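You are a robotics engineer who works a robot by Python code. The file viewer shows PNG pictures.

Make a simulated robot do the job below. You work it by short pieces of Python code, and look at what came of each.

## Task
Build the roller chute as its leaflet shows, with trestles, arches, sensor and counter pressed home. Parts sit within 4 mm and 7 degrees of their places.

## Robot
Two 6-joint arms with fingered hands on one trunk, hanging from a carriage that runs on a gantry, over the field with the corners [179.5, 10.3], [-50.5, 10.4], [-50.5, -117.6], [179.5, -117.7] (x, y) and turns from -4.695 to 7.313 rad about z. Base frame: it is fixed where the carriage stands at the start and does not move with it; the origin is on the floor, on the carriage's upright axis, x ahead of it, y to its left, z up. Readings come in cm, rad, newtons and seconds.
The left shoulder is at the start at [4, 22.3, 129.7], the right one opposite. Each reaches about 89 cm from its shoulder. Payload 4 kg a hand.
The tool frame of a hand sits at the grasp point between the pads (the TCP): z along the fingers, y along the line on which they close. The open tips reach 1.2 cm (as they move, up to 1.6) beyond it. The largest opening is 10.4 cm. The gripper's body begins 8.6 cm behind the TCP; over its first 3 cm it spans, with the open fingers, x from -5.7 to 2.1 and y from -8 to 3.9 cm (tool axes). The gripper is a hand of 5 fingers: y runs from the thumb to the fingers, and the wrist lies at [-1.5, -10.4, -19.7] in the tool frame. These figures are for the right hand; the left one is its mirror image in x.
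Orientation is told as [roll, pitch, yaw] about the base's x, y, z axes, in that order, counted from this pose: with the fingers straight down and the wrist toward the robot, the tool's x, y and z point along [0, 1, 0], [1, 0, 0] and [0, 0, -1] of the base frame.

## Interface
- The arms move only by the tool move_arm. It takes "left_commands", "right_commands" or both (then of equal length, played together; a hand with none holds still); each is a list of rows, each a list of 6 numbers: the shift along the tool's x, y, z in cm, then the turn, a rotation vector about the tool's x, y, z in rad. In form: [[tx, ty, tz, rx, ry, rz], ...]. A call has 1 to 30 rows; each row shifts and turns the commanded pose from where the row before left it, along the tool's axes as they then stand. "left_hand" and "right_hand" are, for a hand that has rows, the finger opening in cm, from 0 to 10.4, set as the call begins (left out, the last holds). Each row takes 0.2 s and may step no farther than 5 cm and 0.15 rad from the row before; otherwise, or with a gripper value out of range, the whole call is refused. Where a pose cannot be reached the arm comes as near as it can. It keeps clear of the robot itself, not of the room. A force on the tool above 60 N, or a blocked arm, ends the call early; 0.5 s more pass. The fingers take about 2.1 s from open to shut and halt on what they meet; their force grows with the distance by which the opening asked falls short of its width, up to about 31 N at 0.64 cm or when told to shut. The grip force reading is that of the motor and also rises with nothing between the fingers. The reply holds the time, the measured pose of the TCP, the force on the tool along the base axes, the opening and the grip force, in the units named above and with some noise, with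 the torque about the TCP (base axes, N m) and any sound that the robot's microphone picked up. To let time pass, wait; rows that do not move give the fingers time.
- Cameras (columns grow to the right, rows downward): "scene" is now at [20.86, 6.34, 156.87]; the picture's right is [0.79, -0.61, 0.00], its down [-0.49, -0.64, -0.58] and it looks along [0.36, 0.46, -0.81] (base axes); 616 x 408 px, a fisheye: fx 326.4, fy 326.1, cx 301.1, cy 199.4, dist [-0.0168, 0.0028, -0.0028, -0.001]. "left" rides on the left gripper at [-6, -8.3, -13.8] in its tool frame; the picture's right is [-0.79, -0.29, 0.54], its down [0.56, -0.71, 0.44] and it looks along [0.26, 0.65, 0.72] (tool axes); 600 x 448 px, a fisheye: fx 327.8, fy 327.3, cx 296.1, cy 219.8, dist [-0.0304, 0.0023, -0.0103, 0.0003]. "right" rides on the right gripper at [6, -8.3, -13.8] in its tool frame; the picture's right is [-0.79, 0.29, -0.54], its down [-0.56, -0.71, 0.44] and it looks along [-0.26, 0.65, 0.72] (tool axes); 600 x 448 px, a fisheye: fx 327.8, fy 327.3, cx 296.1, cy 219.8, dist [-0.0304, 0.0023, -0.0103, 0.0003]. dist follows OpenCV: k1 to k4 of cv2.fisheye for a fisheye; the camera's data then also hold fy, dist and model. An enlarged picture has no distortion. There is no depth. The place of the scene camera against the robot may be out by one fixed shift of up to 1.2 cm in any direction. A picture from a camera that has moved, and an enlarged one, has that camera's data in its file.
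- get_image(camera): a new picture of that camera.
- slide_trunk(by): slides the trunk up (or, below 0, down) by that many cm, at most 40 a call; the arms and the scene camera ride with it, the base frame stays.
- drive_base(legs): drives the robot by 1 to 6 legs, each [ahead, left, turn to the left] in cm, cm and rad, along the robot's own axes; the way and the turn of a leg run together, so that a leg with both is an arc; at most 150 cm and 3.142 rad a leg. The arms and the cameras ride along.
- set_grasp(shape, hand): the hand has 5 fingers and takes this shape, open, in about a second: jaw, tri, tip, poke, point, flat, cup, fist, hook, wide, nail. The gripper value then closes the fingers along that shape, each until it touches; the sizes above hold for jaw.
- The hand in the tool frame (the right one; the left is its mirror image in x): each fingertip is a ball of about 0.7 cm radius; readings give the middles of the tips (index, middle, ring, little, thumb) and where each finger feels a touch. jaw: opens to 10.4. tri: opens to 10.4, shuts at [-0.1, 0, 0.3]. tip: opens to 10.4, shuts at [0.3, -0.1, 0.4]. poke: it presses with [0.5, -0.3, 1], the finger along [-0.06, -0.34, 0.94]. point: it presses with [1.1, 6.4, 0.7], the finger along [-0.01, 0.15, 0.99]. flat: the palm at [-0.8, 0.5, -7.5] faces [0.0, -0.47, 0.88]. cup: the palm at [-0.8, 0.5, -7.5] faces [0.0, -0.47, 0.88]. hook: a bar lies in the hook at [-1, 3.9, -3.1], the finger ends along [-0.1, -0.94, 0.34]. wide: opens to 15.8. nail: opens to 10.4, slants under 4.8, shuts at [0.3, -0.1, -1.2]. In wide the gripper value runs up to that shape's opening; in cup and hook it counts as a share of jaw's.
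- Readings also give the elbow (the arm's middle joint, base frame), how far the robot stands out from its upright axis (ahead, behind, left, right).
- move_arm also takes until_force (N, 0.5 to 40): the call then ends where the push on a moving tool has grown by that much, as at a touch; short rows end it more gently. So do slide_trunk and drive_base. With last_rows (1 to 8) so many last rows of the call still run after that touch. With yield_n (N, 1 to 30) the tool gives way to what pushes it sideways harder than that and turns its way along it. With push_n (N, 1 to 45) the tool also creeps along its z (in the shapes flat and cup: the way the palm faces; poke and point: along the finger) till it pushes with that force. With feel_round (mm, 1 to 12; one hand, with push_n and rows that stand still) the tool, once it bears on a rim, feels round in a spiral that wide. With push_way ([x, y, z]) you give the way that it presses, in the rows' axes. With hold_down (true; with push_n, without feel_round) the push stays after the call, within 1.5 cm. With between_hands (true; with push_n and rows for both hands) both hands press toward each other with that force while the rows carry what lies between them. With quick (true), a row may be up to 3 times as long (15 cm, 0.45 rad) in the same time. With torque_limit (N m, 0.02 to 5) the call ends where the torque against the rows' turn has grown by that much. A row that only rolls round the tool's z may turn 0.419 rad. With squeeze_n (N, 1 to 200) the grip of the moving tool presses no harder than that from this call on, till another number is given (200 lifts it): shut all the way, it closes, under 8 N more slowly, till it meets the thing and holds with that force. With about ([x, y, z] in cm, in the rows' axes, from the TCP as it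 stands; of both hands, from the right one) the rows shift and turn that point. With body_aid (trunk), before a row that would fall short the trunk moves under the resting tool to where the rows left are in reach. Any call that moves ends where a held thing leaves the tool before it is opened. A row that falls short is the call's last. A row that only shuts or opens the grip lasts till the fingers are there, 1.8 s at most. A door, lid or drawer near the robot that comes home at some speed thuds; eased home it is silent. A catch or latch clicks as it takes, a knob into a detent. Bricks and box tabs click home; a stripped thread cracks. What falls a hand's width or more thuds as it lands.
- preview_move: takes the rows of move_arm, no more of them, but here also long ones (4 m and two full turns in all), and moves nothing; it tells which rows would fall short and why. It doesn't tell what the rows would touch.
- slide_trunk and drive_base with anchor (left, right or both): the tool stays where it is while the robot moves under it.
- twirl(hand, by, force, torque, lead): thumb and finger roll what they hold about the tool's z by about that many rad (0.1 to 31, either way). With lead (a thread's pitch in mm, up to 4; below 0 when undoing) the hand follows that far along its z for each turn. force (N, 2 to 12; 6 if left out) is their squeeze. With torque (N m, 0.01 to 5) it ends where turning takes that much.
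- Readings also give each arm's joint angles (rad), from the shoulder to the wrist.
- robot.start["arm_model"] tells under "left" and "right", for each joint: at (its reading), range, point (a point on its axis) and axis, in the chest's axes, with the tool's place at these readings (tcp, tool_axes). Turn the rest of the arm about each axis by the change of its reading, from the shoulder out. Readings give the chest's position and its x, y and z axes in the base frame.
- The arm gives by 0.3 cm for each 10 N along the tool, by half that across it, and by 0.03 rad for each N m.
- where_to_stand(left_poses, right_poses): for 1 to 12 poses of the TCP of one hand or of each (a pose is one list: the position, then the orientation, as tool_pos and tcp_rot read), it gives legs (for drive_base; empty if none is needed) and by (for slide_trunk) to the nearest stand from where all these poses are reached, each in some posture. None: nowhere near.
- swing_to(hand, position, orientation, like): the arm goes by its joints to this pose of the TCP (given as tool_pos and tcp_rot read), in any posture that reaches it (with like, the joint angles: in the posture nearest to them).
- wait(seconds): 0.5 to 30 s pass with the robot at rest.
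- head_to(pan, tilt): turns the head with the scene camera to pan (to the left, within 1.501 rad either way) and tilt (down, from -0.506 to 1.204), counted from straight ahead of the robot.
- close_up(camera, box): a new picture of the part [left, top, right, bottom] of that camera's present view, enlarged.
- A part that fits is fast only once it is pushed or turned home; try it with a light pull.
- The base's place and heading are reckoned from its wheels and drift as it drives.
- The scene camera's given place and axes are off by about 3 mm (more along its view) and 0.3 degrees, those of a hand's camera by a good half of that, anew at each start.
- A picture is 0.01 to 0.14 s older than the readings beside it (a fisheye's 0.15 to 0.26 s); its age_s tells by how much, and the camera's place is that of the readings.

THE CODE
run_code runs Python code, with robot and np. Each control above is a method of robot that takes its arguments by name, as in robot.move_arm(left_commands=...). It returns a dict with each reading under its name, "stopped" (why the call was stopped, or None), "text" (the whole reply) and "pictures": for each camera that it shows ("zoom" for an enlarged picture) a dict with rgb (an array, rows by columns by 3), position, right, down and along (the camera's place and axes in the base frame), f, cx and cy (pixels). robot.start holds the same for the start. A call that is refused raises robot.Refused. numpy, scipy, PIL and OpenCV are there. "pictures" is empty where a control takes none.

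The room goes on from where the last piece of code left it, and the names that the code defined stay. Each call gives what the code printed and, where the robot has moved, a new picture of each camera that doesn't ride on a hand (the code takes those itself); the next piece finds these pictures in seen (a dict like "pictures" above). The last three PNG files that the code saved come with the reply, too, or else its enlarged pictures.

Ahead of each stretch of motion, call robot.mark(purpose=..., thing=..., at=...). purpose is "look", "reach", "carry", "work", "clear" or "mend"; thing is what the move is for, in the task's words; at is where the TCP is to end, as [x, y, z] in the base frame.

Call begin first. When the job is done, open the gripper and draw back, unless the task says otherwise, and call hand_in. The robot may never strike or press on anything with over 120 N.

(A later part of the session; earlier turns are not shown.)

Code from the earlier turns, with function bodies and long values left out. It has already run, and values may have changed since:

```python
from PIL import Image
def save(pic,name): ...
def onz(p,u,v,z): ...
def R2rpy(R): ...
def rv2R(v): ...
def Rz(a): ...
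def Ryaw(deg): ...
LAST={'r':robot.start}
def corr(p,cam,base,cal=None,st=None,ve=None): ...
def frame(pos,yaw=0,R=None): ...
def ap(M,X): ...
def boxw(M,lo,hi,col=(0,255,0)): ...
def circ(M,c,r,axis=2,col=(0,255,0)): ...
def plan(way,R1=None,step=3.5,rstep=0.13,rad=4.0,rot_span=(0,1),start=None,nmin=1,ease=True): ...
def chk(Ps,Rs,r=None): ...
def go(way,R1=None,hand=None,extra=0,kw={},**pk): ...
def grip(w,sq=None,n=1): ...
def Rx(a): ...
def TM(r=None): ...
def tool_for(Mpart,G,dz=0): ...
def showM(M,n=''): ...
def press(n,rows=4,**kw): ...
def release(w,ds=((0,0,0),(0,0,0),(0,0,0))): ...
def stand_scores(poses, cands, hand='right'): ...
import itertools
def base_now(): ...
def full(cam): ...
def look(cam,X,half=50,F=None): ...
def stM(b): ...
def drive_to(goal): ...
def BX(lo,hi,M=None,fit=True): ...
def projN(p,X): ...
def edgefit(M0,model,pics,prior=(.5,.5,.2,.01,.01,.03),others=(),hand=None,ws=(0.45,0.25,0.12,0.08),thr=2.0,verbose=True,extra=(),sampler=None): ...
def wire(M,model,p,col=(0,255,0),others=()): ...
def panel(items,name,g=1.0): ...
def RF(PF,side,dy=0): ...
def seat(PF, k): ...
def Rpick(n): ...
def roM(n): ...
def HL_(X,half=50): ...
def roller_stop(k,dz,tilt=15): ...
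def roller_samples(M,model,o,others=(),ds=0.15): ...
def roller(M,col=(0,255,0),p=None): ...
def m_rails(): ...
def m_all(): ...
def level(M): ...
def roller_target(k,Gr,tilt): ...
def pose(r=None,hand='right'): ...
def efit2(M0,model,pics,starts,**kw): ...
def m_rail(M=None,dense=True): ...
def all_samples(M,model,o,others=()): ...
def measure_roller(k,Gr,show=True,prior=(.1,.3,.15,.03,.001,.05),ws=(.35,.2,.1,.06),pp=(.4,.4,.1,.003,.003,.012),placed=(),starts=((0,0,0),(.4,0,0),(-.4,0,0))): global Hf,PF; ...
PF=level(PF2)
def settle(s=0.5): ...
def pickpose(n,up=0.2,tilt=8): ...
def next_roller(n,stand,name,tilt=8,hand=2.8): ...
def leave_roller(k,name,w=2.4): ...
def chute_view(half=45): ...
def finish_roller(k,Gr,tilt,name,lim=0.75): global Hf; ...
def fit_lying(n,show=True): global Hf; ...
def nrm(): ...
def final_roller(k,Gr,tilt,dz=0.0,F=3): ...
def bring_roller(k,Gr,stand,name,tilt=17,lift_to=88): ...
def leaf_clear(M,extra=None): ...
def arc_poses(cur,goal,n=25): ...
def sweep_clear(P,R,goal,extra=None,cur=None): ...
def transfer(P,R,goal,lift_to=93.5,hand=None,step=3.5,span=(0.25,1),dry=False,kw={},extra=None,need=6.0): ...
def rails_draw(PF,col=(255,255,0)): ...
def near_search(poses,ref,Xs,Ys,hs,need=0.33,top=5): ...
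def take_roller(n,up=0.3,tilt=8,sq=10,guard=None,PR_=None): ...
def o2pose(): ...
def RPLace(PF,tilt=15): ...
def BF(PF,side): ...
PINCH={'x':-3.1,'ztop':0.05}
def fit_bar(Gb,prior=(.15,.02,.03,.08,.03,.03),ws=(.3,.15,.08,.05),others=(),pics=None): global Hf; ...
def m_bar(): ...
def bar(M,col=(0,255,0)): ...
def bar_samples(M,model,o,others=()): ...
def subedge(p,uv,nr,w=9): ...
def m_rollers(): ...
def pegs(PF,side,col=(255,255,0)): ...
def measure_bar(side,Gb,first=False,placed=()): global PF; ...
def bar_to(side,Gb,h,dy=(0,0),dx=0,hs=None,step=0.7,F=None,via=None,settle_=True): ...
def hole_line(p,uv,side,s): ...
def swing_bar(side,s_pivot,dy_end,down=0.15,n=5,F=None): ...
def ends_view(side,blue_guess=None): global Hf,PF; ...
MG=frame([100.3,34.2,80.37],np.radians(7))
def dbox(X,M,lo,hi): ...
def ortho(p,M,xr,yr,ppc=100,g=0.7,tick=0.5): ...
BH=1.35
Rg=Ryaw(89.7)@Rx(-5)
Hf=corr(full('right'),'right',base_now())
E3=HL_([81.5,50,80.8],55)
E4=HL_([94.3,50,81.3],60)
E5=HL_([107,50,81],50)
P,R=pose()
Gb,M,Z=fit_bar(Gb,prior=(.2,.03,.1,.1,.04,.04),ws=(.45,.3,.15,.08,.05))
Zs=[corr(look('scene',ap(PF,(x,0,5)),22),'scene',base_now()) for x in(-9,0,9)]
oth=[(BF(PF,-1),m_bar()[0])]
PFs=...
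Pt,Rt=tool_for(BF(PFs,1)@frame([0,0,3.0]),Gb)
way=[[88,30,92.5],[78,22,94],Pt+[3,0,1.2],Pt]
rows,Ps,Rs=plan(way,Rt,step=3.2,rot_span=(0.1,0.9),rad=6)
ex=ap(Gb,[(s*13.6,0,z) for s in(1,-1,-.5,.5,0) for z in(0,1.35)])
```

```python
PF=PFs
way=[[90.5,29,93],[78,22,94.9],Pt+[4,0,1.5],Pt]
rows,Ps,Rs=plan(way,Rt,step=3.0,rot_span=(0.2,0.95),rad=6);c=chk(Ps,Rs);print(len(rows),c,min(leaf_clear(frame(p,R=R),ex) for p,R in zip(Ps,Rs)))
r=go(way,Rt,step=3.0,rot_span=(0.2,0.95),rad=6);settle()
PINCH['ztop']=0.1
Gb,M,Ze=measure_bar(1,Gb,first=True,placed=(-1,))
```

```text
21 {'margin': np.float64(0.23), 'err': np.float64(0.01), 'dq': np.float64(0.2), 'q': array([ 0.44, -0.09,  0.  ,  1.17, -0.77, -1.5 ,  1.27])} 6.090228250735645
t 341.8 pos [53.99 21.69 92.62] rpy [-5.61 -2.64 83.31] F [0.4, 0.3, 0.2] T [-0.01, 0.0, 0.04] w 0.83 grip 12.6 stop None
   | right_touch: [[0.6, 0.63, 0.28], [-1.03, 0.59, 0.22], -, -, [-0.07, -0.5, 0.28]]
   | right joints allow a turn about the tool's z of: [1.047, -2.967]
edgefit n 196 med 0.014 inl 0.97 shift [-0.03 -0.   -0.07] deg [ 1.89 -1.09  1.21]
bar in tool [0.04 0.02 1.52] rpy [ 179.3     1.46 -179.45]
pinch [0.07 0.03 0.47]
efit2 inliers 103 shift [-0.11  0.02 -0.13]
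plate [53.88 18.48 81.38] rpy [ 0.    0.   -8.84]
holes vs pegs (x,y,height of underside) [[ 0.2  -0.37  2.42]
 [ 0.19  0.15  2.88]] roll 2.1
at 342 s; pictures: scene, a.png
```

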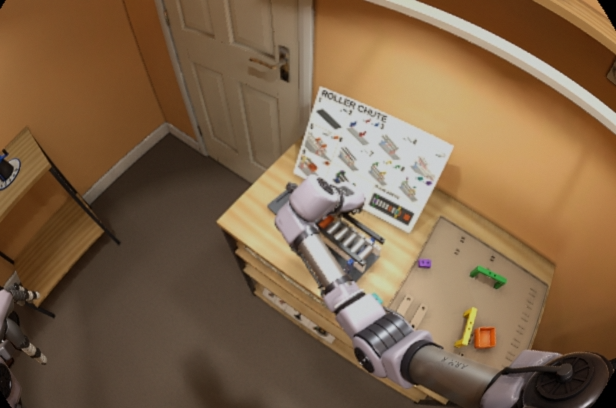

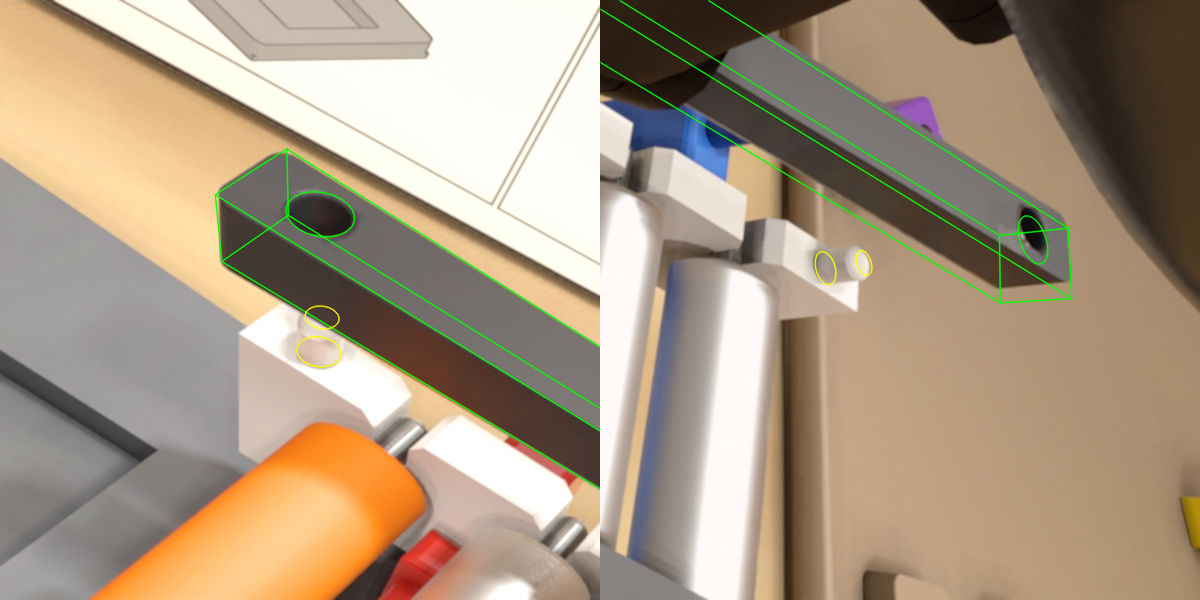

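```python
def fit_bar2(Gb,prior=(.12,.04,.08,.06,.03,.03),ws=(.2,.12,.07,.05),yaws=(-1.2,-0.6,0,0.6,1.2)):
    global Hf
    Hf=corr(full('right'),'right',base_now());M=TM()@Gb
    Z=[HL_(ap(M,(-12,0,.5)),50),HL_(ap(M,(12,0,.5)),45),HL_(ap(M,(-7,0,.5)),50),HL_(ap(M,(8,0,.5)),45)]
    tp=np.array(LAST['r']['right_fingertips']);PINCH.setdefault('ys',[]).append(((tp[0,1]+tp[1,1])/2+tp[4,1])/2);yc=np.mean(PINCH['ys'][-4:])
    O=frame([PINCH['x'],0,BH-0.3]);Oi=np.linalg.inv(O);Gp=Gb@O;Gp[1,3]=yc-0.01;Gp[2,3]=PINCH['ztop']+0.3
    def smp(Mp,model,o,others=()):
        X,D=bar_samples(Mp@Oi,model,o,others);return ap(Oi,X),D
    best=None
    for yw in yaws:
        Mf=edgefit(TM()@Gp@frame([0,0,0],np.radians(yw)),m_bar(),Z,hand=Hf,prior=prior,ws=ws,sampler=smp,verbose=False);sc=[]
        for p,X,q,nr,ppc in edgefit.meas: sc.append(int((np.abs(((projN(p,ap(Mf,X))-q)*nr).sum(1)/ppc)<0.02).sum()))
        if best is None or sum(sc)>best[0]:best=(sum(sc),Mf@Oi,sc)
    M=best[1];G2=np.linalg.inv(TM())@M;showM(G2,'bar in tool');print('inl',best[2],'pinch',(G2@O)[:3,3]);return G2,M,Z
def rel_bar(M,side):
    rel=np.linalg.inv(BF(PF,side))@M;print('holes vs pegs',(ap(rel,[(-12.74,0,0),(12.74,0,0)])-[(-12.74,0,0),(12.74,0,0)]).round(2).tolist(),'roll',np.degrees(np.arctan2(rel[2,1],rel[2,2])).round(1))
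Gb,M,Z=fit_bar2(Gb,yaws=(-2,-1.5,-1,-.5,0))
rel_bar(M,1)
Ze=[HL_(ap(BF(PF,1),(s*12.3,0,1.8)),40) for s in(-1,1)]
panel([(p,bar(M)+pegs(PF,1)) for p in Ze+[Z[3]]],'a.png',g=0.85)
```

```text
bar in tool [-0.04  0.07  1.46] rpy [179.87   0.98 179.8 ]
inl [65, 69, 69, 60] pinch [-0.02  0.07  0.41]
holes vs pegs [[0.28, -0.5, 2.58], [0.27, 0.37, 2.85]] roll 2.7
at 342 s; pictures: a.png
```

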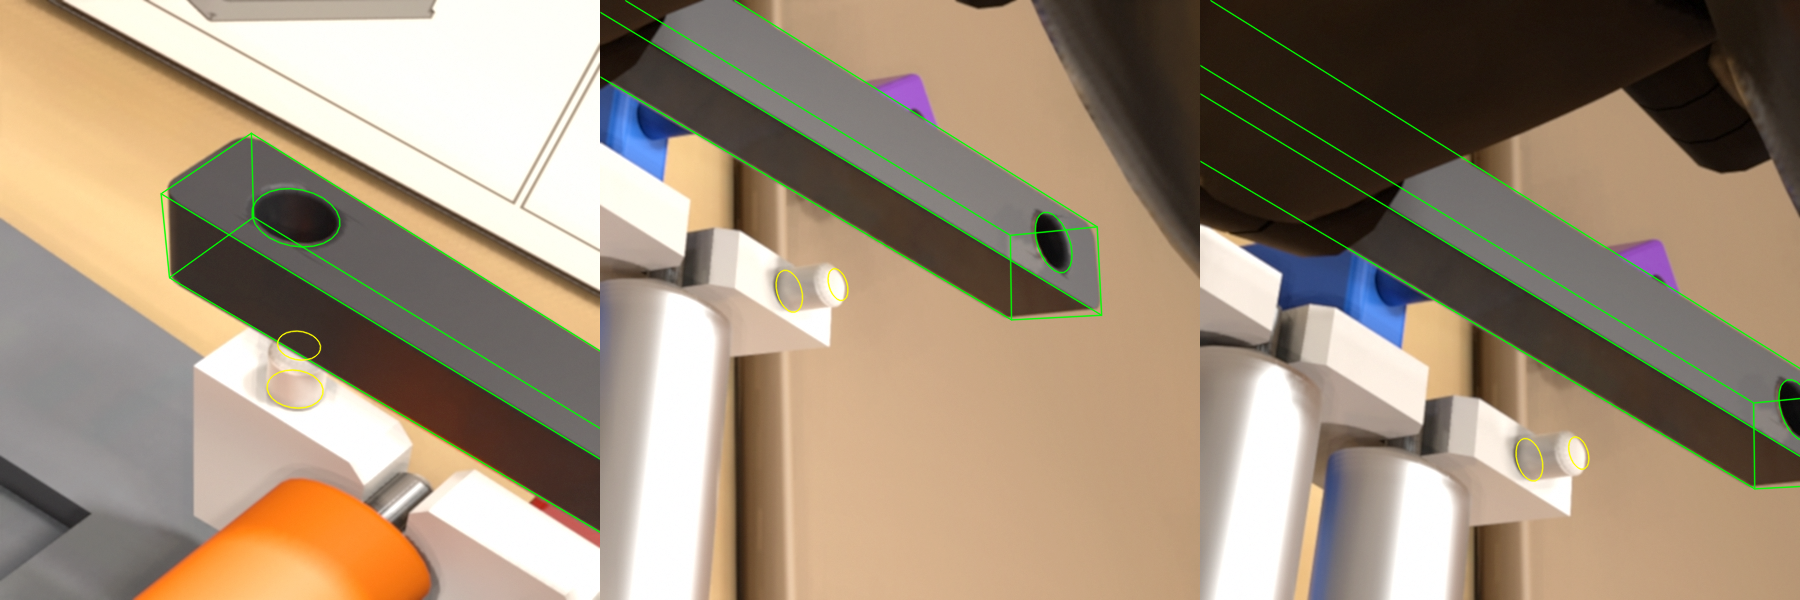

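```python
PINCH['ztop']=0.11
r=bar_to(1,Gb,1.3,step=0.5)
def measure_bar2(side,Gb,placed=(-1,),yaws=(-.8,-.4,0,.4,.8)):
    global PF
    Gb,M,Z=fit_bar2(Gb,yaws=yaws)
    oth=[(M,m_bar()[0])]+[(BF(PF,s),m_bar()[0]) for s in placed]
    Zs=[HL_(ap(RF(PF,side),(x,0,2)),55) for x in(-11.5,-6,11)]
    PF=level(efit2(PF,m_all()+m_rollers(),Zs,((0,0,0),(.15,0,0),(-.15,0,0),(0,.15,0),(0,-.15,0)),hand=Hf,prior=(.3,.3,.08,.003,.003,.012),ws=(.25,.15,.1,.06),others=oth,sampler=all_samples));showM(PF,'plate')
    rel_bar(M,side)
    Ze=[HL_(ap(BF(PF,side),(s*12.3,0,1.2)),40) for s in(-1,1)]
    panel([(p,bar(M)+pegs(PF,side)+wire(PF,m_all(),p,(255,0,255),others=oth)) for p in Ze],'a.png',g=1.0)
    return Gb,M,Ze
Gb,M,Ze=measure_bar2(1,Gb)
```

```text
t 343.3 pos [53.75 21.72 91.15] rpy [-5.21 -0.06 80.9 ] F [-0.9, -0.6, 0.0] T [0.04, 0.0, 0.0] w 0.79 grip 12.8 stop None
   | right_touch: [[0.62, 0.54, 0.33], [-1.01, 0.61, 0.21], -, -, [0.03, -0.48, 0.31]]
   | right joints allow a turn about the tool's z of: [0.873, -2.967]
bar in tool [-0.03  0.07  1.46] rpy [-179.01    0.98 -178.34]
inl [65, 65, 69, 54] pinch [-0.02  0.06  0.41]
efit2 inliers 84 shift [-0.01  0.05 -0.02]
plate [53.88 18.55 81.37] rpy [ 0.   0.  -8.9]
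holes vs pegs [[0.1, 0.41, 1.34], [0.09, -0.4, 1.39]] roll 1.0
at 344 s; pictures: scene, a.png
```

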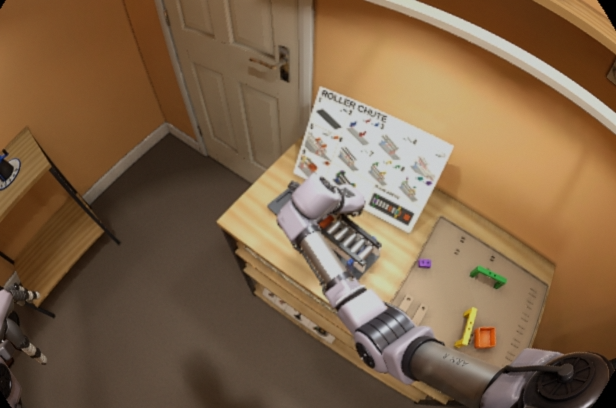

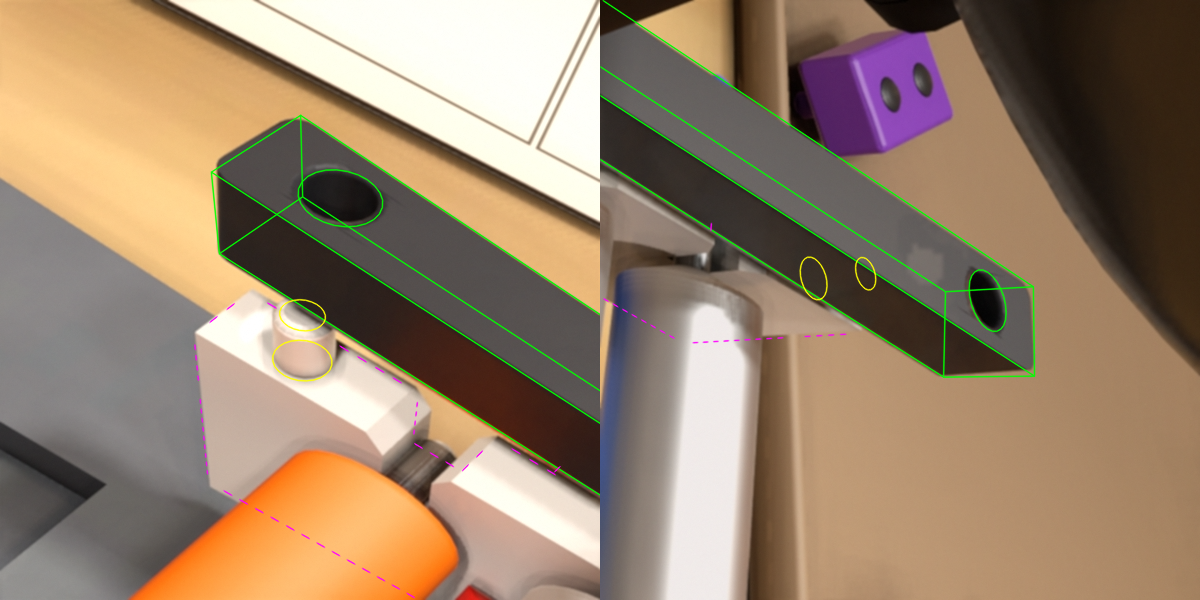

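```python
def bar_slow(side,Gb,h,dy=(0,0),dx=0,hs=None,n=6,F=None):
    h0,h1=hs or (h,h)
    Mt=BF(PF,side)@frame([dx,(dy[0]+dy[1])/2,(h0+h1)/2],R=Rz((dy[1]-dy[0])/25.48)@rv2R(np.array([0,-(h1-h0)/25.48,0])))
    P,R=tool_for(Mt,Gb);r=go([P],R,nmin=n,ease=True,extra=0,kw={} if F is None else dict(until_force=F));settle();return r
r=bar_slow(1,Gb,1.2,n=7)
Gb,M,Ze=measure_bar2(1,Gb,yaws=(-1.2,-.6,0,.6,1.2))
```

```text
t 345.5 pos [53.71 21.86 90.94] rpy [-4.87  1.15 82.68] F [0.1, -0.3, -0.7] T [-0.02, -0.01, 0.0] w 0.79 grip 12.1 stop None
   | right_touch: [[0.58, 0.59, 0.35], [-1.03, 0.58, 0.29], -, -, [0.02, -0.51, 0.29]]
   | right joints allow a turn about the tool's z of: [0.873, -2.793]
bar in tool [0.   0.08 1.47] rpy [-179.04    1.24 -178.14]
inl [69, 69, 72, 60] pinch [0.02 0.06 0.42]
efit2 inliers 55 shift [-0.01 -0.01 -0.07]
plate [53.87 18.55 81.31] rpy [ 0.   0.  -8.9]
holes vs pegs [[-0.08, -0.03, 1.21], [-0.08, -0.09, 1.25]] roll 0.1
at 346 s; pictures: scene, a.png
```

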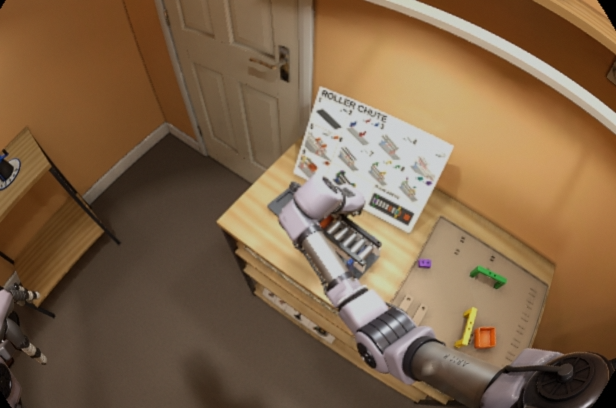

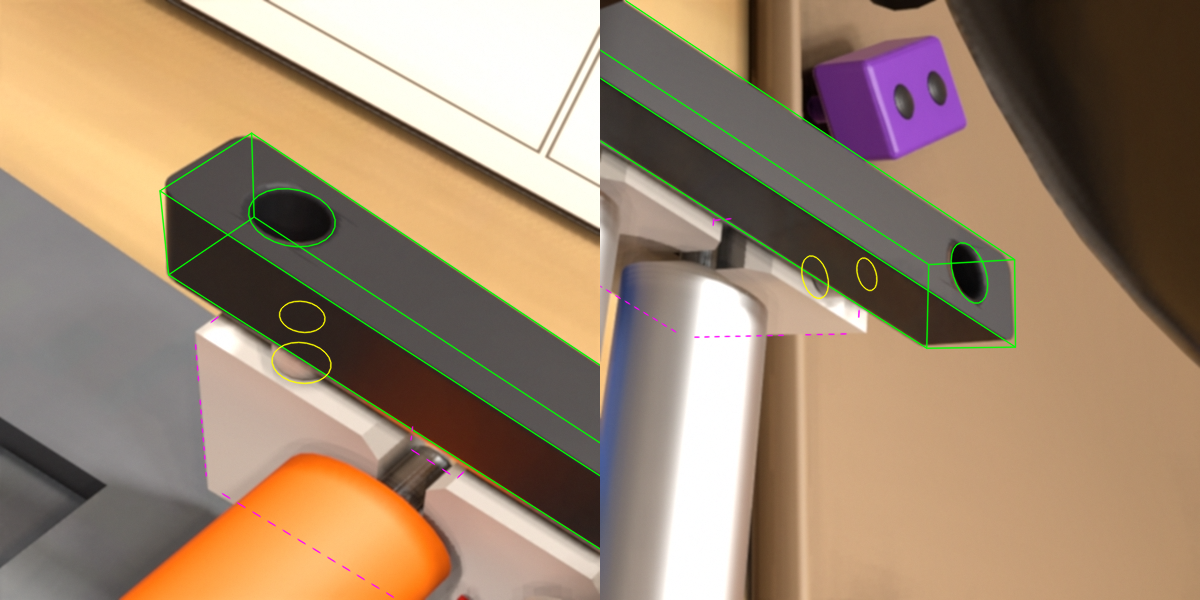

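```python
PF[2,3]=81.36
P1,R1=tool_for(BF(PF,1)@frame([0.03,0,1.0]),Gb);P2,_=tool_for(BF(PF,1)@frame([0.03,0,0.0]),Gb)
r=go([P1,P2],R1,step=0.2,rad=0.05,rot_span=(0,0.2),ease=False,extra=1,kw=dict(until_force=2.5));settle()
print(LAST['r']['right_mean force'])
Gb,M,Ze=measure_bar2(1,Gb,yaws=(-1.2,-.6,0,.6,1.2))
```

```text
t 347.7 pos [53.93 21.82 89.83] rpy [-4.93  1.15 82.62] F [0.4, 0.3, 0.1] T [0.04, 0.0, -0.01] w 0.78 grip 12.2 stop None
   | right_touch: [[0.73, 0.64, 0.35], [-0.96, 0.53, 0.27], -, -, [-0.02, -0.49, 0.31]]
   | right joints allow a turn about the tool's z of: [0.873, -2.793]
[-0.2, 0.31, -0.45]
bar in tool [-0.01  0.05  1.45] rpy [-179.64    1.37 -178.21]
inl [73, 75, 68, 66] pinch [0.01 0.04 0.4 ]
efit2 inliers 33 shift [ 0.09 -0.08 -0.09]
plate [53.95 18.46 81.27] rpy [ 0.    0.   -8.93]
holes vs pegs [[0.03, 0.04, 0.03], [0.03, 0.02, 0.18]] roll -0.6
at 348 s; pictures: scene, a.png
```

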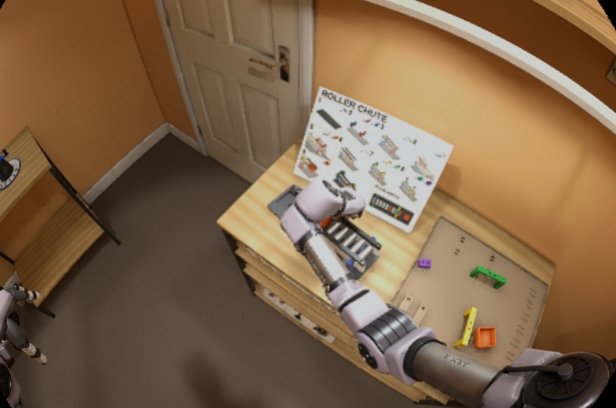

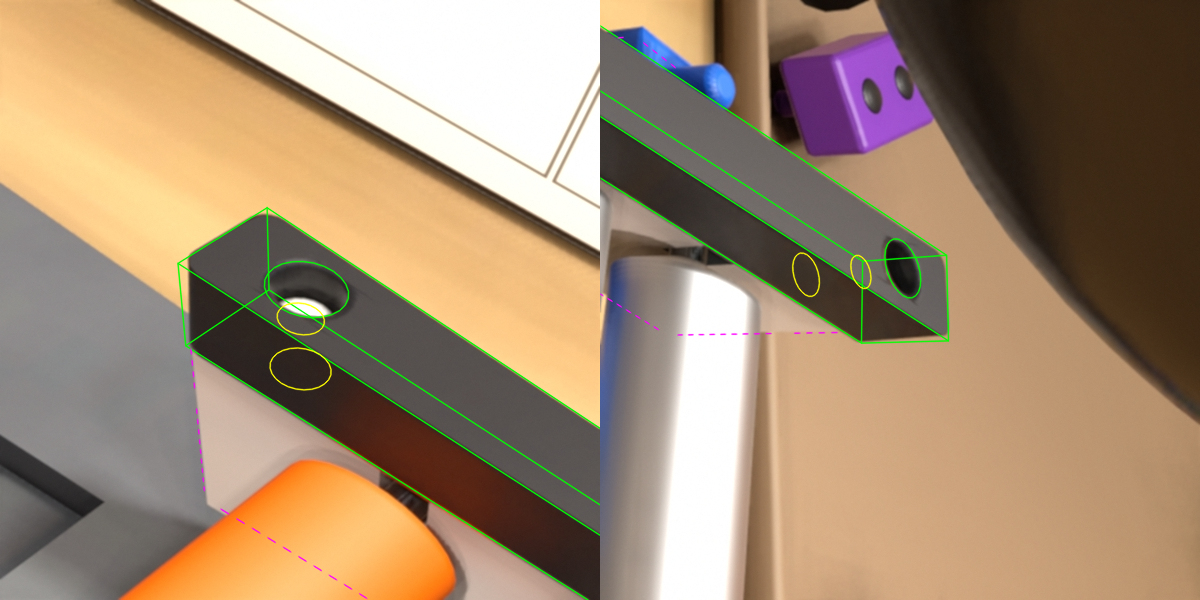

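```python
robot.mark(purpose='work',thing='second black cover bar',at=[53.9,21.8,89.7])
r=press(4,rows=3);settle();print(pose()[0])
PF=frame([53.9,18.52,81.36],np.radians(-8.9))
G1=corr(look('scene',[100.3,34.2,83],20),'scene',base_now());Y1=corr(look('scene',[101,16.6,83],26),'scene',base_now())
Lf=corr(look('scene',[63,41,90],40),'scene',base_now())
panel([(G1,[]),(Y1,[]),(Lf,[])],'a.png',g=0.9)
pb=ap(PF,(9.775,0,12.4));pr=ap(PF,(-9.775,0,10.4));pk=ap(PF,(-17.85,0,2.5));print(pb,pr,pk)
poses=[([100.3,34.2,85.3],Ryaw(97)),([100.3,34.2,90],Ryaw(97)),([82,24,98],Ryaw(140)),(pb+[0,0,4],Ryaw(171)),(pb,Ryaw(171)),([100.1,16.6,85.3],Ryaw(191)),([100.1,16.6,92],Ryaw(191)),(pr+[0,0,4],Ryaw(171)),(pr,Ryaw(171)),([80,28,82],Ryaw(120)),(pb+[0,0,3],Ryaw(171)),([73.8,10.2,82],Ryaw(80)),([106.2,18,82.5],Ryaw(125)),(pk,Ryaw(81)),(pk,Ryaw(171))]
sc,Q=stand_scores(poses,np.array([base_now()+[139.7]]));print(sc,Q)
```

```text
t 349.0 pos [53.87 21.91 89.6 ] rpy [-4.87  0.86 82.74] F [0.3, 0.5, 3.6] T [-0.01, -0.01, -0.02] w 0.79 grip 11.4 stop None
   | right_mean force: [0.13, -0.3, 2.27]
   | right_touch: [[0.6, 0.61, 0.34], [-0.94, 0.55, 0.3], -, -, [0.0, -0.49, 0.38]]
   | right joints allow a turn about the tool's z of: [0.873, -2.793]
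[53.97 21.71 89.65]
[63.56 17.01 93.76] [44.24 20.03 91.76] [36.26 21.28 83.86]
[[ 0.09 -2.27 -1.76  0.41  0.51 -3.57 -2.36  0.48  0.48  0.53  0.43  0.23 -2.2  -4.03 -1.24]] [[[-1.06  1.1   0.    1.61 -0.24 -0.59  2.21]
  [-1.15  1.43  0.    1.73 -0.4  -0.6   2.75]
  [-0.94  1.22  0.    2.18  0.01 -0.65  1.4 ]
  [-0.09  0.43  0.    2.1   0.5  -1.32 -0.04]
  [-0.11  0.38  0.    2.01  0.46 -1.22 -0.11]
  [-1.15  1.85  0.    1.95  1.69  0.87 -0.66]
  [-1.15  1.18  0.    1.75 -0.07  0.27  0.66]
  [ 0.49  0.08  0.    1.36  0.26 -1.23 -0.3 ]
  [ 0.48  0.08  0.    1.25  0.27 -1.12 -0.33]
  [-0.41  0.53  0.    1.66 -0.04 -0.78  0.97]
  [-0.1   0.42  0.    2.08  0.49 -1.29 -0.06]
  [-0.28 -0.17  0.    1.67 -0.82 -1.27  1.45]
  [-1.15  0.97  0.    1.61 -1.34 -0.47  2.79]
  [ 1.21 -0.14  0.    0.03 -0.98 -0.85  2.14]
  [ 0.8   0.02  0.    0.49  0.25 -0.67 -0.41]]]
at 350 s; pictures: scene, a.png
```

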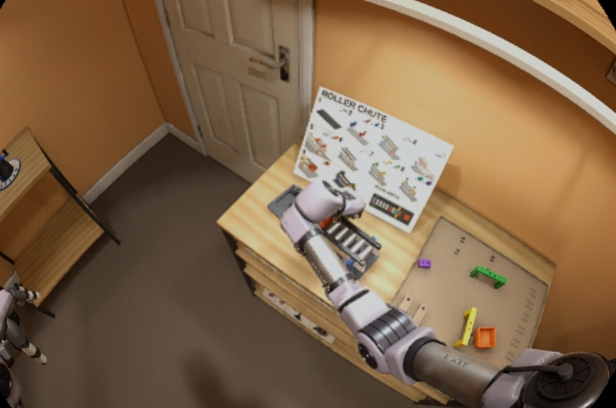

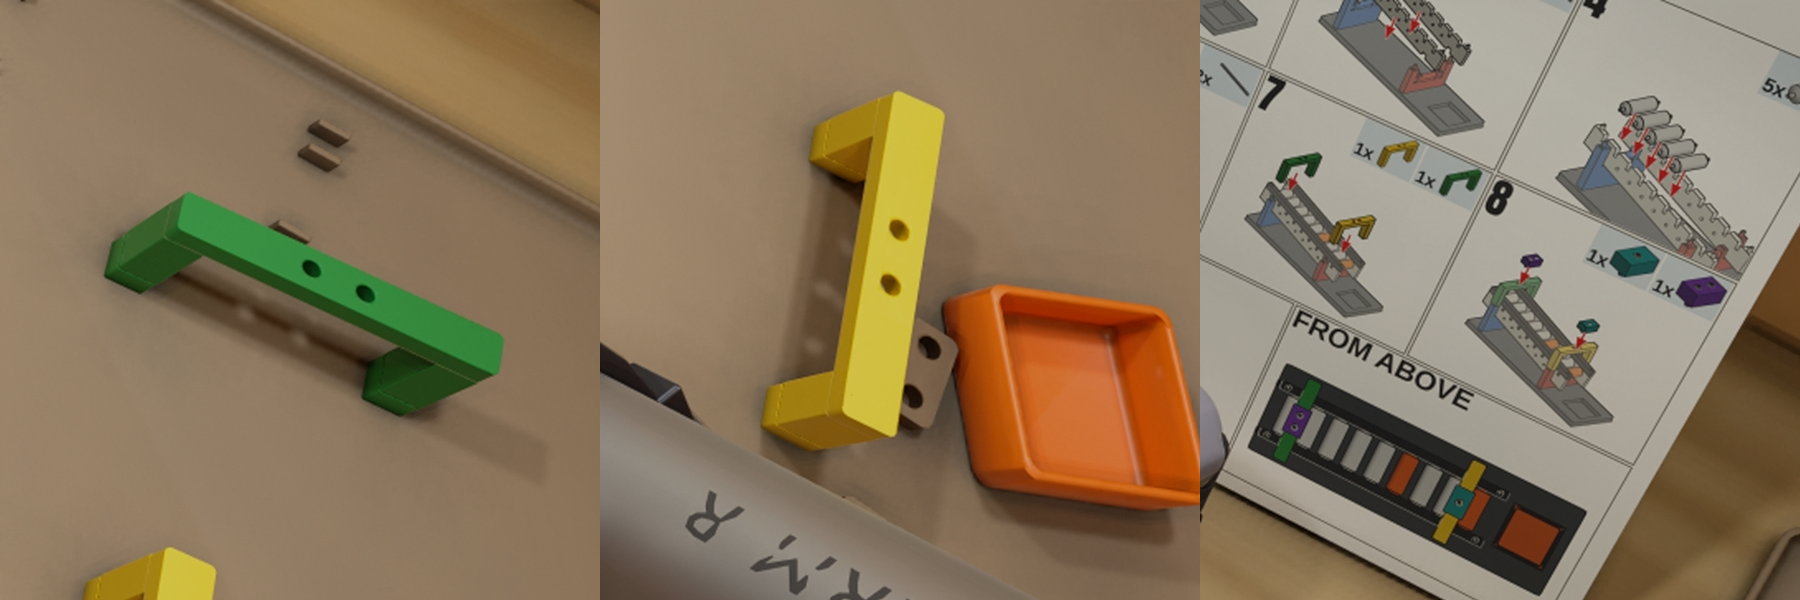

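```python
Xs=np.arange(60,125,8);Ys=np.arange(-54,-19,6);hs=np.arange(1.5,3.15,0.2)
cands=np.array(list(itertools.product(Xs,Ys,hs,[139.7])))
PL=dict(gp=([100.3,34.2,85.3],Ryaw(97)),gu=([99,33,91],Ryaw(100)),gm=([82,24,98.5],Ryaw(135)),gq=(pb+[0,0,4.5],Ryaw(171)),gr=(pb,Ryaw(171)),
 yp=([100.1,16.6,85.3],Ryaw(191)),yu=([98,15,92],Ryaw(191)),ym=([75,10,100],Ryaw(180)),yq=(pr+[0,0,5],Ryaw(171)),yr=(pr,Ryaw(171)),
 yp2=([100.1,16.6,85.3],Ryaw(11)),yr2=(pr,Ryaw(-9)),gr2=(pb,Ryaw(-9)),
 cp=([80,28,82],Ryaw(120)),tp=([73.8,10.2,82],Ryaw(80)),bp=([106.2,18,82.5],Ryaw(125)),bq=(pk,Ryaw(81)),bq2=(pk,Ryaw(171)))
keys=list(PL);SCR,_=stand_scores([PL[k] for k in keys],cands)
def best_for(ks,ref,need=0.3,top=4):
    m=SCR[:,[keys.index(k) for k in ks]].min(1);d=np.hypot(cands[:,0]-ref[0],cands[:,1]-ref[1])+35*np.abs(cands[:,2]-ref[2])
    print(ks,'best',m.max().round(2),cands[m.argmax()])
    for i in np.argsort(np.where(m>need,d,1e3-m))[:top]:print('  ',cands[i],SCR[i,[keys.index(k) for k in ks]],round(d[i]))
b0=base_now()
best_for(['gp','gu','gm','gq','gr'],b0)
best_for(['gp','gu','gm','gq','gr','yp','yu'],b0)
best_for(['yp','yu','ym','yq','yr'],b0)
best_for(['yp2','yr2'],b0)
best_for(['yp','yu'],b0)
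best_for(['yq','yr','cp','gq','tp'],b0)
```

```text
['gp', 'gu', 'gm', 'gq', 'gr'] best 0.53 [108.  -42.    2.7 139.7]
   [ 92.  -30.    2.5 139.7] [0.58 0.38 0.3  0.35 0.35] 10
   [ 92.  -36.    2.5 139.7] [0.53 0.39 0.45 0.51 0.5 ] 12
   [ 92.  -42.    2.5 139.7] [0.49 0.44 0.62 0.6  0.61] 18
   [100.  -36.    2.5 139.7] [0.68 0.68 0.61 0.36 0.37] 18
['gp', 'gu', 'gm', 'gq', 'gr', 'yp', 'yu'] best 0.37 [ 76.  -42.    2.1 139.7]
   [ 92.  -42.    2.3 139.7] [0.57 0.75 0.68 0.35 0.36 0.58 0.43] 25
   [116.  -30.    2.7 139.7] [0.82 0.72 0.52 0.32 0.32 0.57 0.37] 26
   [100.  -48.    2.5 139.7] [0.32 0.63 0.8  0.5  0.35 0.49 0.32] 26
   [116.  -36.    2.7 139.7] [0.79 0.79 0.67 0.43 0.32 0.62 0.51] 27
['yp', 'yu', 'ym', 'yq', 'yr'] best 0.25 [ 68.  -42.    2.1 139.7]
   [ 68.  -42.    2.1 139.7] [0.44 0.25 0.43 0.25 0.26] 46
   [ 60.  -36.    1.9 139.7] [0.36 0.39 0.36 0.07 0.1 ] 59
   [ 76.  -36.    2.1 139.7] [0.47 0.22 0.29 0.06 0.08] 36
   [ 68.  -36.    2.1 139.7] [ 0.34 -0.02  0.23  0.15  0.17] 44
['yp2', 'yr2'] best 0.01 [ 68.  -36.    2.5 139.7]
   [ 68.  -36.    2.5 139.7] [0.06 0.01] 30
   [ 60.  -36.    2.3 139.7] [0.3  0.01] 45
   [ 68.  -30.    2.3 139.7] [ 0.41 -0.09] 36
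   [ 76.  -24.    2.5 139.7] [ 0.25 -1.02] 23
['yp', 'yu'] best 0.73 [124.  -42.    2.7 139.7]
   [ 92.  -30.    2.3 139.7] [0.54 0.33] 17
   [ 92.  -36.    2.3 139.7] [0.54 0.35] 19
   [ 92.  -30.    2.1 139.7] [0.64 0.45] 24
   [100.  -30.    2.3 139.7] [0.6  0.38] 24
['yq', 'yr', 'cp', 'gq', 'tp'] best 0.42 [ 68.  -42.    2.3 139.7]
   [ 92.  -36.    2.7 139.7] [0.53 0.44 0.52 0.55 0.32] 5
   [ 84.  -36.    2.7 139.7] [0.65 0.62 0.36 0.38 0.42] 8
   [ 84.  -42.    2.7 139.7] [0.74 0.6  0.31 0.38 0.58] 12
   [ 76.  -36.    2.5 139.7] [0.5  0.49 0.36 0.37 0.39] 22
at 350 s; pictures: none, as the robot has not moved
```

```python
SG=[93,-42,2.33]
sc,Q=stand_scores([PL[k] for k in ['gp','gu','gm','gq','gr','yp','yu']],np.array([SG+[139.7]]));print(sc)
P,R=pose();Pl=P+[2.5,0,6.5];Rl=Ryaw(100)
cur=base_now();Mc=np.linalg.inv(stM(cur))@frame(Pl,R=Rl)
sw=[B_@Mc for B_ in arc_poses(cur,SG)];print([m[:3,3].round(1).tolist() for m in sw[::4]],min(leaf_clear(m) for m in sw))
robot.mark(purpose='clear',thing='second black cover bar',at=Pl.tolist())
r=release(2.0)
r=go([P+[0,0,3.2],Pl],Rl,hand=3.0,step=2.0,rot_span=(0.4,1),rad=1.5)
robot.mark(purpose='reach',thing='green arch',at=[100.3,34.2,85.3])
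r=drive_to(SG);settle();print(pose())
G1=corr(look('scene',[100.3,34.2,83],22),'scene',base_now());C=chute_view(55)
panel([(G1,[]),C],'a.png',g=0.9)
```

```text
[[0.57 0.75 0.69 0.37 0.37 0.55 0.4 ]]
[[56.5, 21.7, 96.2], [60.7, 22.1, 96.2], [64.9, 22.2, 96.2], [69.1, 22.0, 96.2], [73.3, 21.6, 96.2], [77.4, 20.9, 96.2], [81.5, 19.9, 96.2]] 13.126844988629513
t 351.4 pos [53.85 21.88 89.58] rpy [-4.81  1.32 82.74] F [-1.1, 0.9, 3.8] T [-0.08, 0.0, -0.02] w 2.13 grip 0.0 stop None
   | right_mean force: [-0.19, 0.43, 2.84]
   | right_touch: [-, -, -, -, [0.21, -2.27, 1.2]]
   | right joints allow a turn about the tool's z of: [0.873, -2.793]
t 353.0 pos [56.63 21.77 95.92] rpy [ -0.06   0.17 100.32] F [0.8, -0.2, 0.6] T [0.0, 0.04, -0.03] w 2.7 grip 0.1 stop None
   | right joints allow a turn about the tool's z of: [1.222, -2.793]
t 354.7 pos [81.74 20.08 96.01] rpy [ 0.17  0.17 78.55] F [1.0, 0.6, -0.2] T [0.01, -0.02, 0.0] w 2.7 grip 0.0 stop None
base [92.79, -42.41, 2.333] [93.1, -42.23, 139.74]
(array([81.69, 19.97, 95.94]), array([[-0.98,  0.2 , -0.  ],
       [ 0.2 ,  0.98, -0.  ],
       [ 0.  , -0.  , -1.  ]]))
at 355 s; pictures: scene, a.png
```

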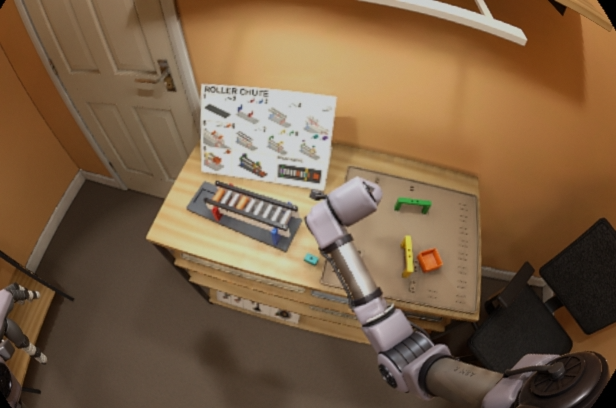

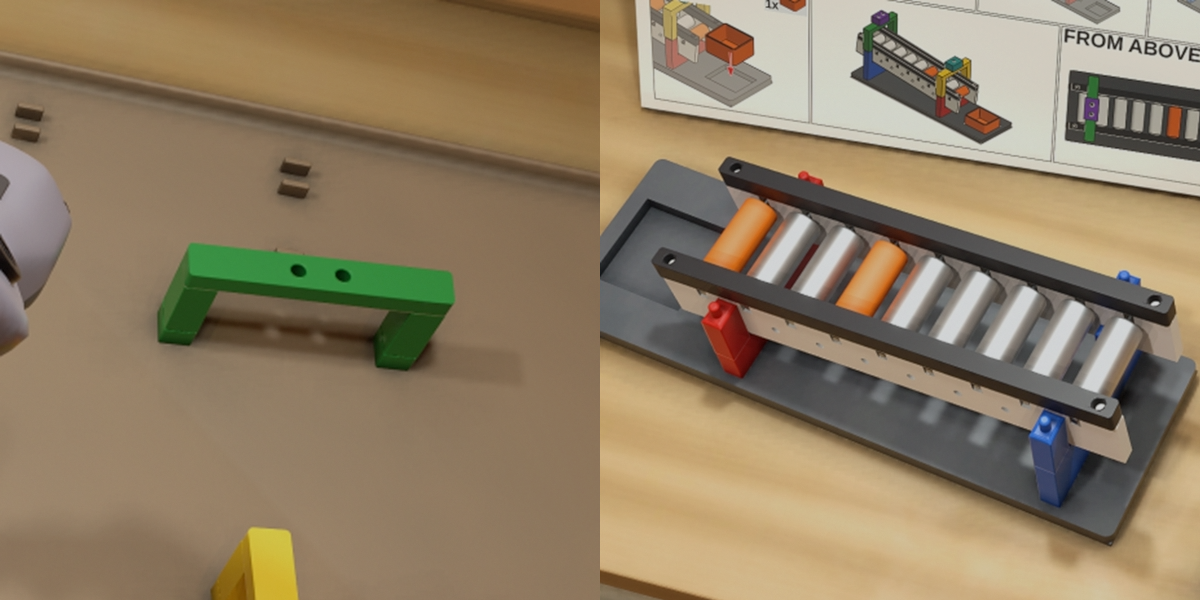

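```python
AR=dict(L=5.3,W=0.8,H=5.2,T=1.1,LW=1.4,hs=0.9)
def m_arch():
    a=AR;return [BX((-a['L'],-a['W'],a['H']-a['T']),(a['L'],a['W'],a['H'])),BX((-a['L'],-a['W'],0),(-a['L']+a['LW'],a['W'],a['H']-a['T'])),BX((a['L']-a['LW'],-a['W'],0),(a['L'],a['W'],a['H']-a['T']))]
def arch(M,col=(255,0,255)):
    d=[]
    for b in m_arch():d+=boxw(M,b['lo'],b['hi'],col)
    for s in(1,-1):d+=circ(M,(s*AR['hs'],0,AR['H']),0.3,col=col)
    return d
h1=onz(G1,298,270,85.55);h2=onz(G1,343,275,85.55);print(h1,h2)
MG=frame(np.r_[(h1+h2)[:2]/2,80.35],np.radians(7))
MG=edgefit(MG,m_arch(),[G1],prior=(.3,.3,.02,.002,.002,.05),ws=(.4,.25,.12,.08));showM(MG)
Hf=corr(full('right'),'right',base_now());G2=HL_(ap(MG,(0,0,3)),70)
panel([(G1,arch(MG)),(G2,arch(MG))],'a.png',g=0.9)
```

```text
[99.4  34.14 85.55] [101.21  34.36  85.55]
edgefit n 145 med 0.016 inl 0.75 shift [-0.01  0.01 -0.  ] deg [-0.01 -0.01 -0.14]
 [100.3   34.26  80.35] rpy [-0.01 -0.01  6.86]
at 355 s; pictures: a.png
```

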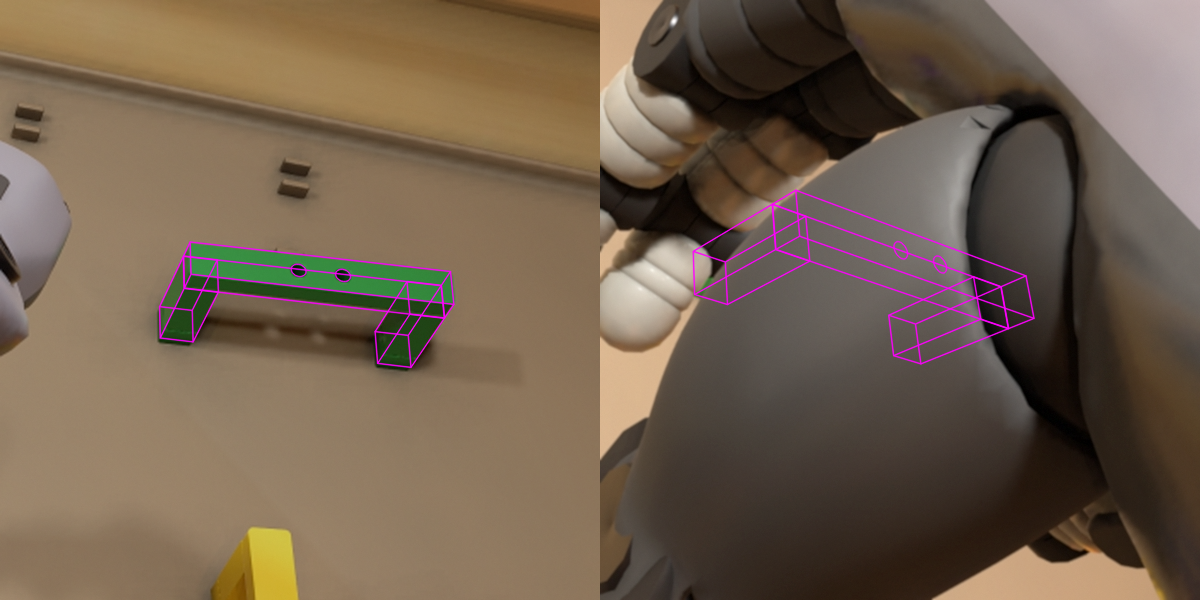

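```python
Rg=Ryaw(96.9)
r=go([[98.5,32.8,90.5],[100.3,34.3,88.0]],Rg,step=3.0,rot_span=(0,0.85),rad=3);settle()
Hf=corr(full('right'),'right',base_now())
Za=[HL_(ap(MG,(-4,0,3)),60),HL_(ap(MG,(0,0,4)),60),HL_(ap(MG,(4,0,3)),60)]
MG2=efit2(MG,m_arch(),Za,((0,0,0),(.2,0,0),(-.2,0,0),(0,.2,0),(0,-.2,0)),hand=Hf,prior=(.3,.3,.15,.002,.002,.03),ws=(.3,.2,.1,.06));showM(MG2)
panel([(p,arch(MG2)) for p in Za],'a.png',g=0.8)
panel([(p,[]) for p in Za],'b.png',g=0.8)
```

```text
t 357.6 pos [100.44  34.49  87.95] rpy [-0.06  0.17 96.89] F [0.2, 0.4, -1.3] T [0.01, 0.0, 0.01] w 2.7 grip 0.0 stop None
   | right joints allow a turn about the tool's z of: [1.396, -1.222]
efit2 inliers 26 shift [-0.12  0.23  0.02]
 [100.16  34.48  80.37] rpy [-0.01 -0.01  7.19]
at 358 s; pictures: scene, a.png, b.png
```

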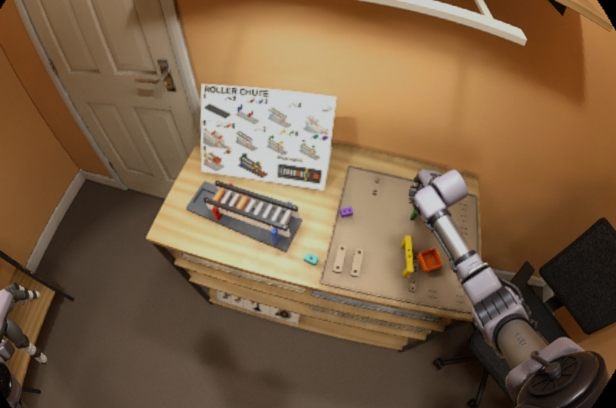

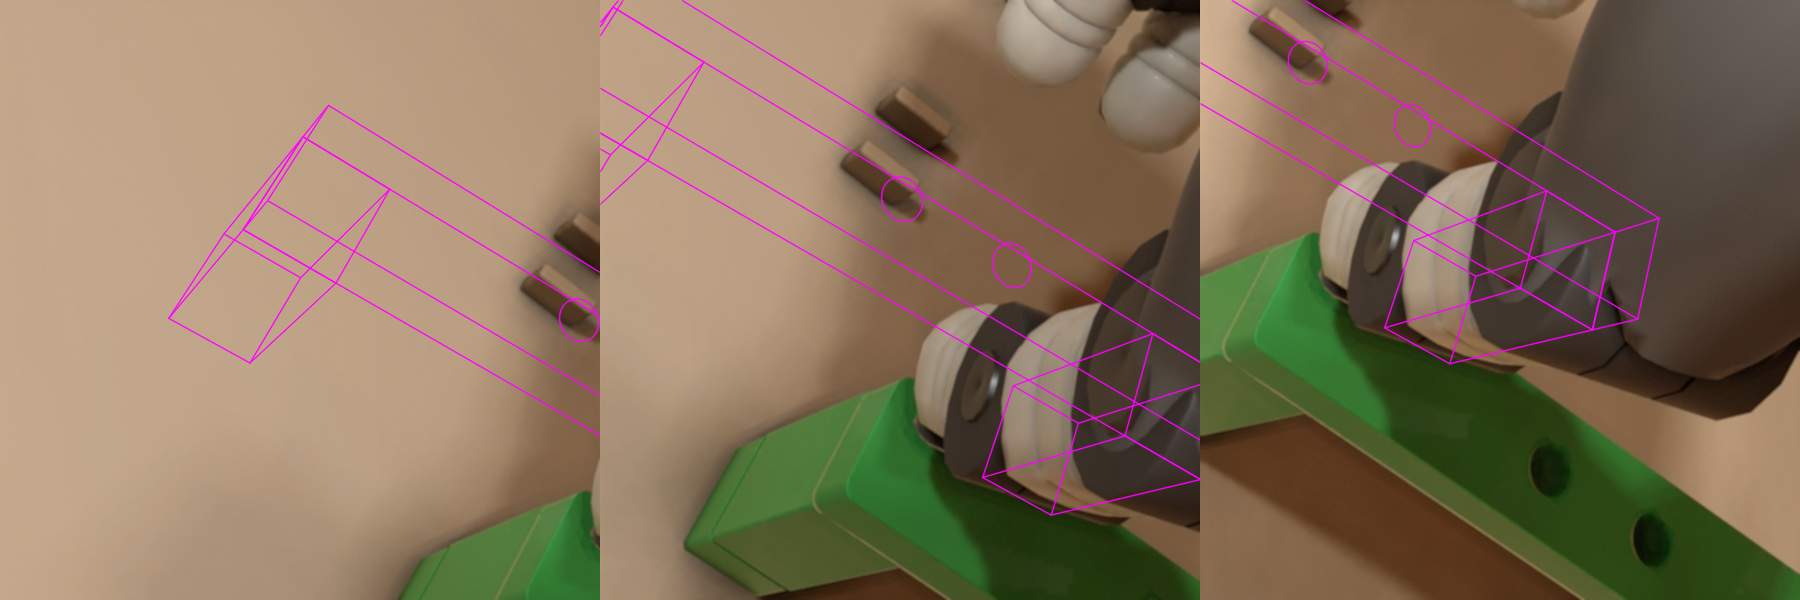

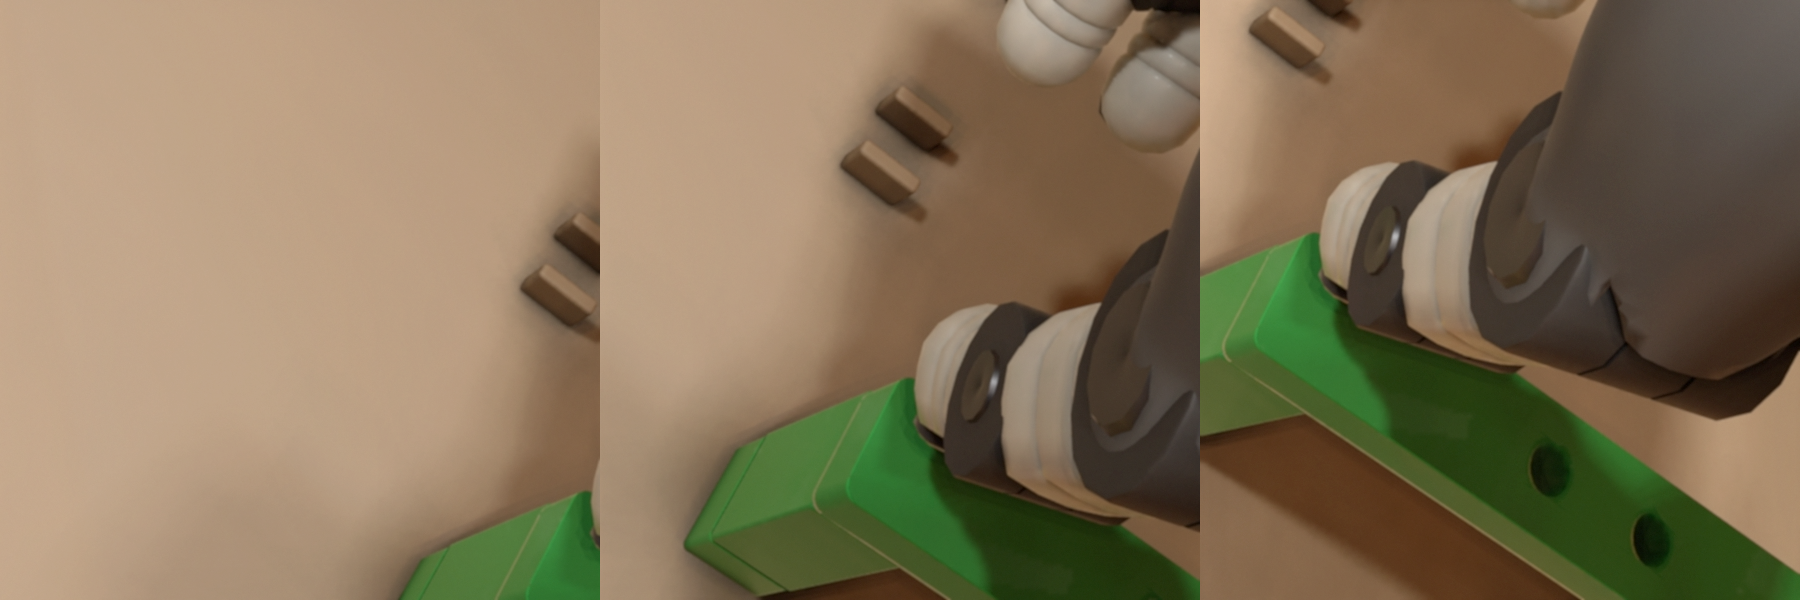

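```python
print(LAST['r']['text'])
print(onz(Za[2],350,469,85.55),onz(Za[2],452,540,85.55))
print(Hf['position'],Hf.get('age_s'),Za[2].get('age_s'))
Hf=corr(full('right'),'right',base_now());save(Hf,'b.png') if False else Image.fromarray(Hf['rgb']).save('b.png')
G3=corr(look('scene',[101,33,83],35),'scene',base_now());G4=HL_([104,32,83],110)
panel([(G3,arch(MG)),(G4,[])],'a.png',g=0.8)
```

```text
t: 358.1
left_tool_pos: [35.91, -32.64, 121.81]
left_tcp_rot: [0.001, -0.001, 2.332]
left_contact_force: [1.0, -0.4, 0.0]
left_mean force: [0.33, -0.1, -0.04]
left_torque: [0.02, 0.0, 0.01]
left_width: 10.37
left_finger_force: 0.1
left_shape: jaw
left_fingertips: [[-1.11, 5.84, 0.31], [1.0, 5.9, 0.43], [3.08, 5.9, 0.01], [5.51, 5.42, -1.82], [0.01, -5.97, 0.18]]
left_joint angles: [0.431, 0.595, 0.0, 2.349, 0.648, -1.998, 0.449]
left_elbow: [50.18, -57.62, 115.19]
right_tool_pos: [100.43, 34.48, 87.97]
right_tcp_rot: [-0.001, 0.001, 1.691]
right_contact_force: [0.0, 0.1, 0.1]
right_mean force: [0.28, -0.41, 0.2]
right_torque: [-0.01, 0.02, -0.02]
right_width: 2.7
right_finger_force: 0.0
right_shape: tri
right_fingertips: [[0.63, 2.23, 0.3], [-0.98, 2.29, 0.35], [-2.63, -0.68, -5.5], [-4.23, -0.97, -6.14], [0.04, -2.31, 0.46]]
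right_joint angles: [0.19, 0.552, 0.0, 1.223, 0.195, -0.902, 0.599]
right_elbow: [113.65, -5.5, 111.49]
trunk travel left (down, up): [-73.1, 6.9]
robot x, y, heading: [92.8, -42.43, 2.333]
stands out: [55.4, 9.4, 49.2, 64.6]
chest position: [93.12, -42.26, 139.74]
chest axes: [[-0.6891, 0.7247, 0.0], [-0.7247, -0.6891, 0.0], [0.0, 0.0, 1.0]]
head pan, tilt: [-0.497, 0.998]
[104.98  31.81  85.55] [106.83  31.85  85.55]
[ 95.05  25.1  102.16] 0.224 0.224
at 358 s; pictures: b.png, a.png
```

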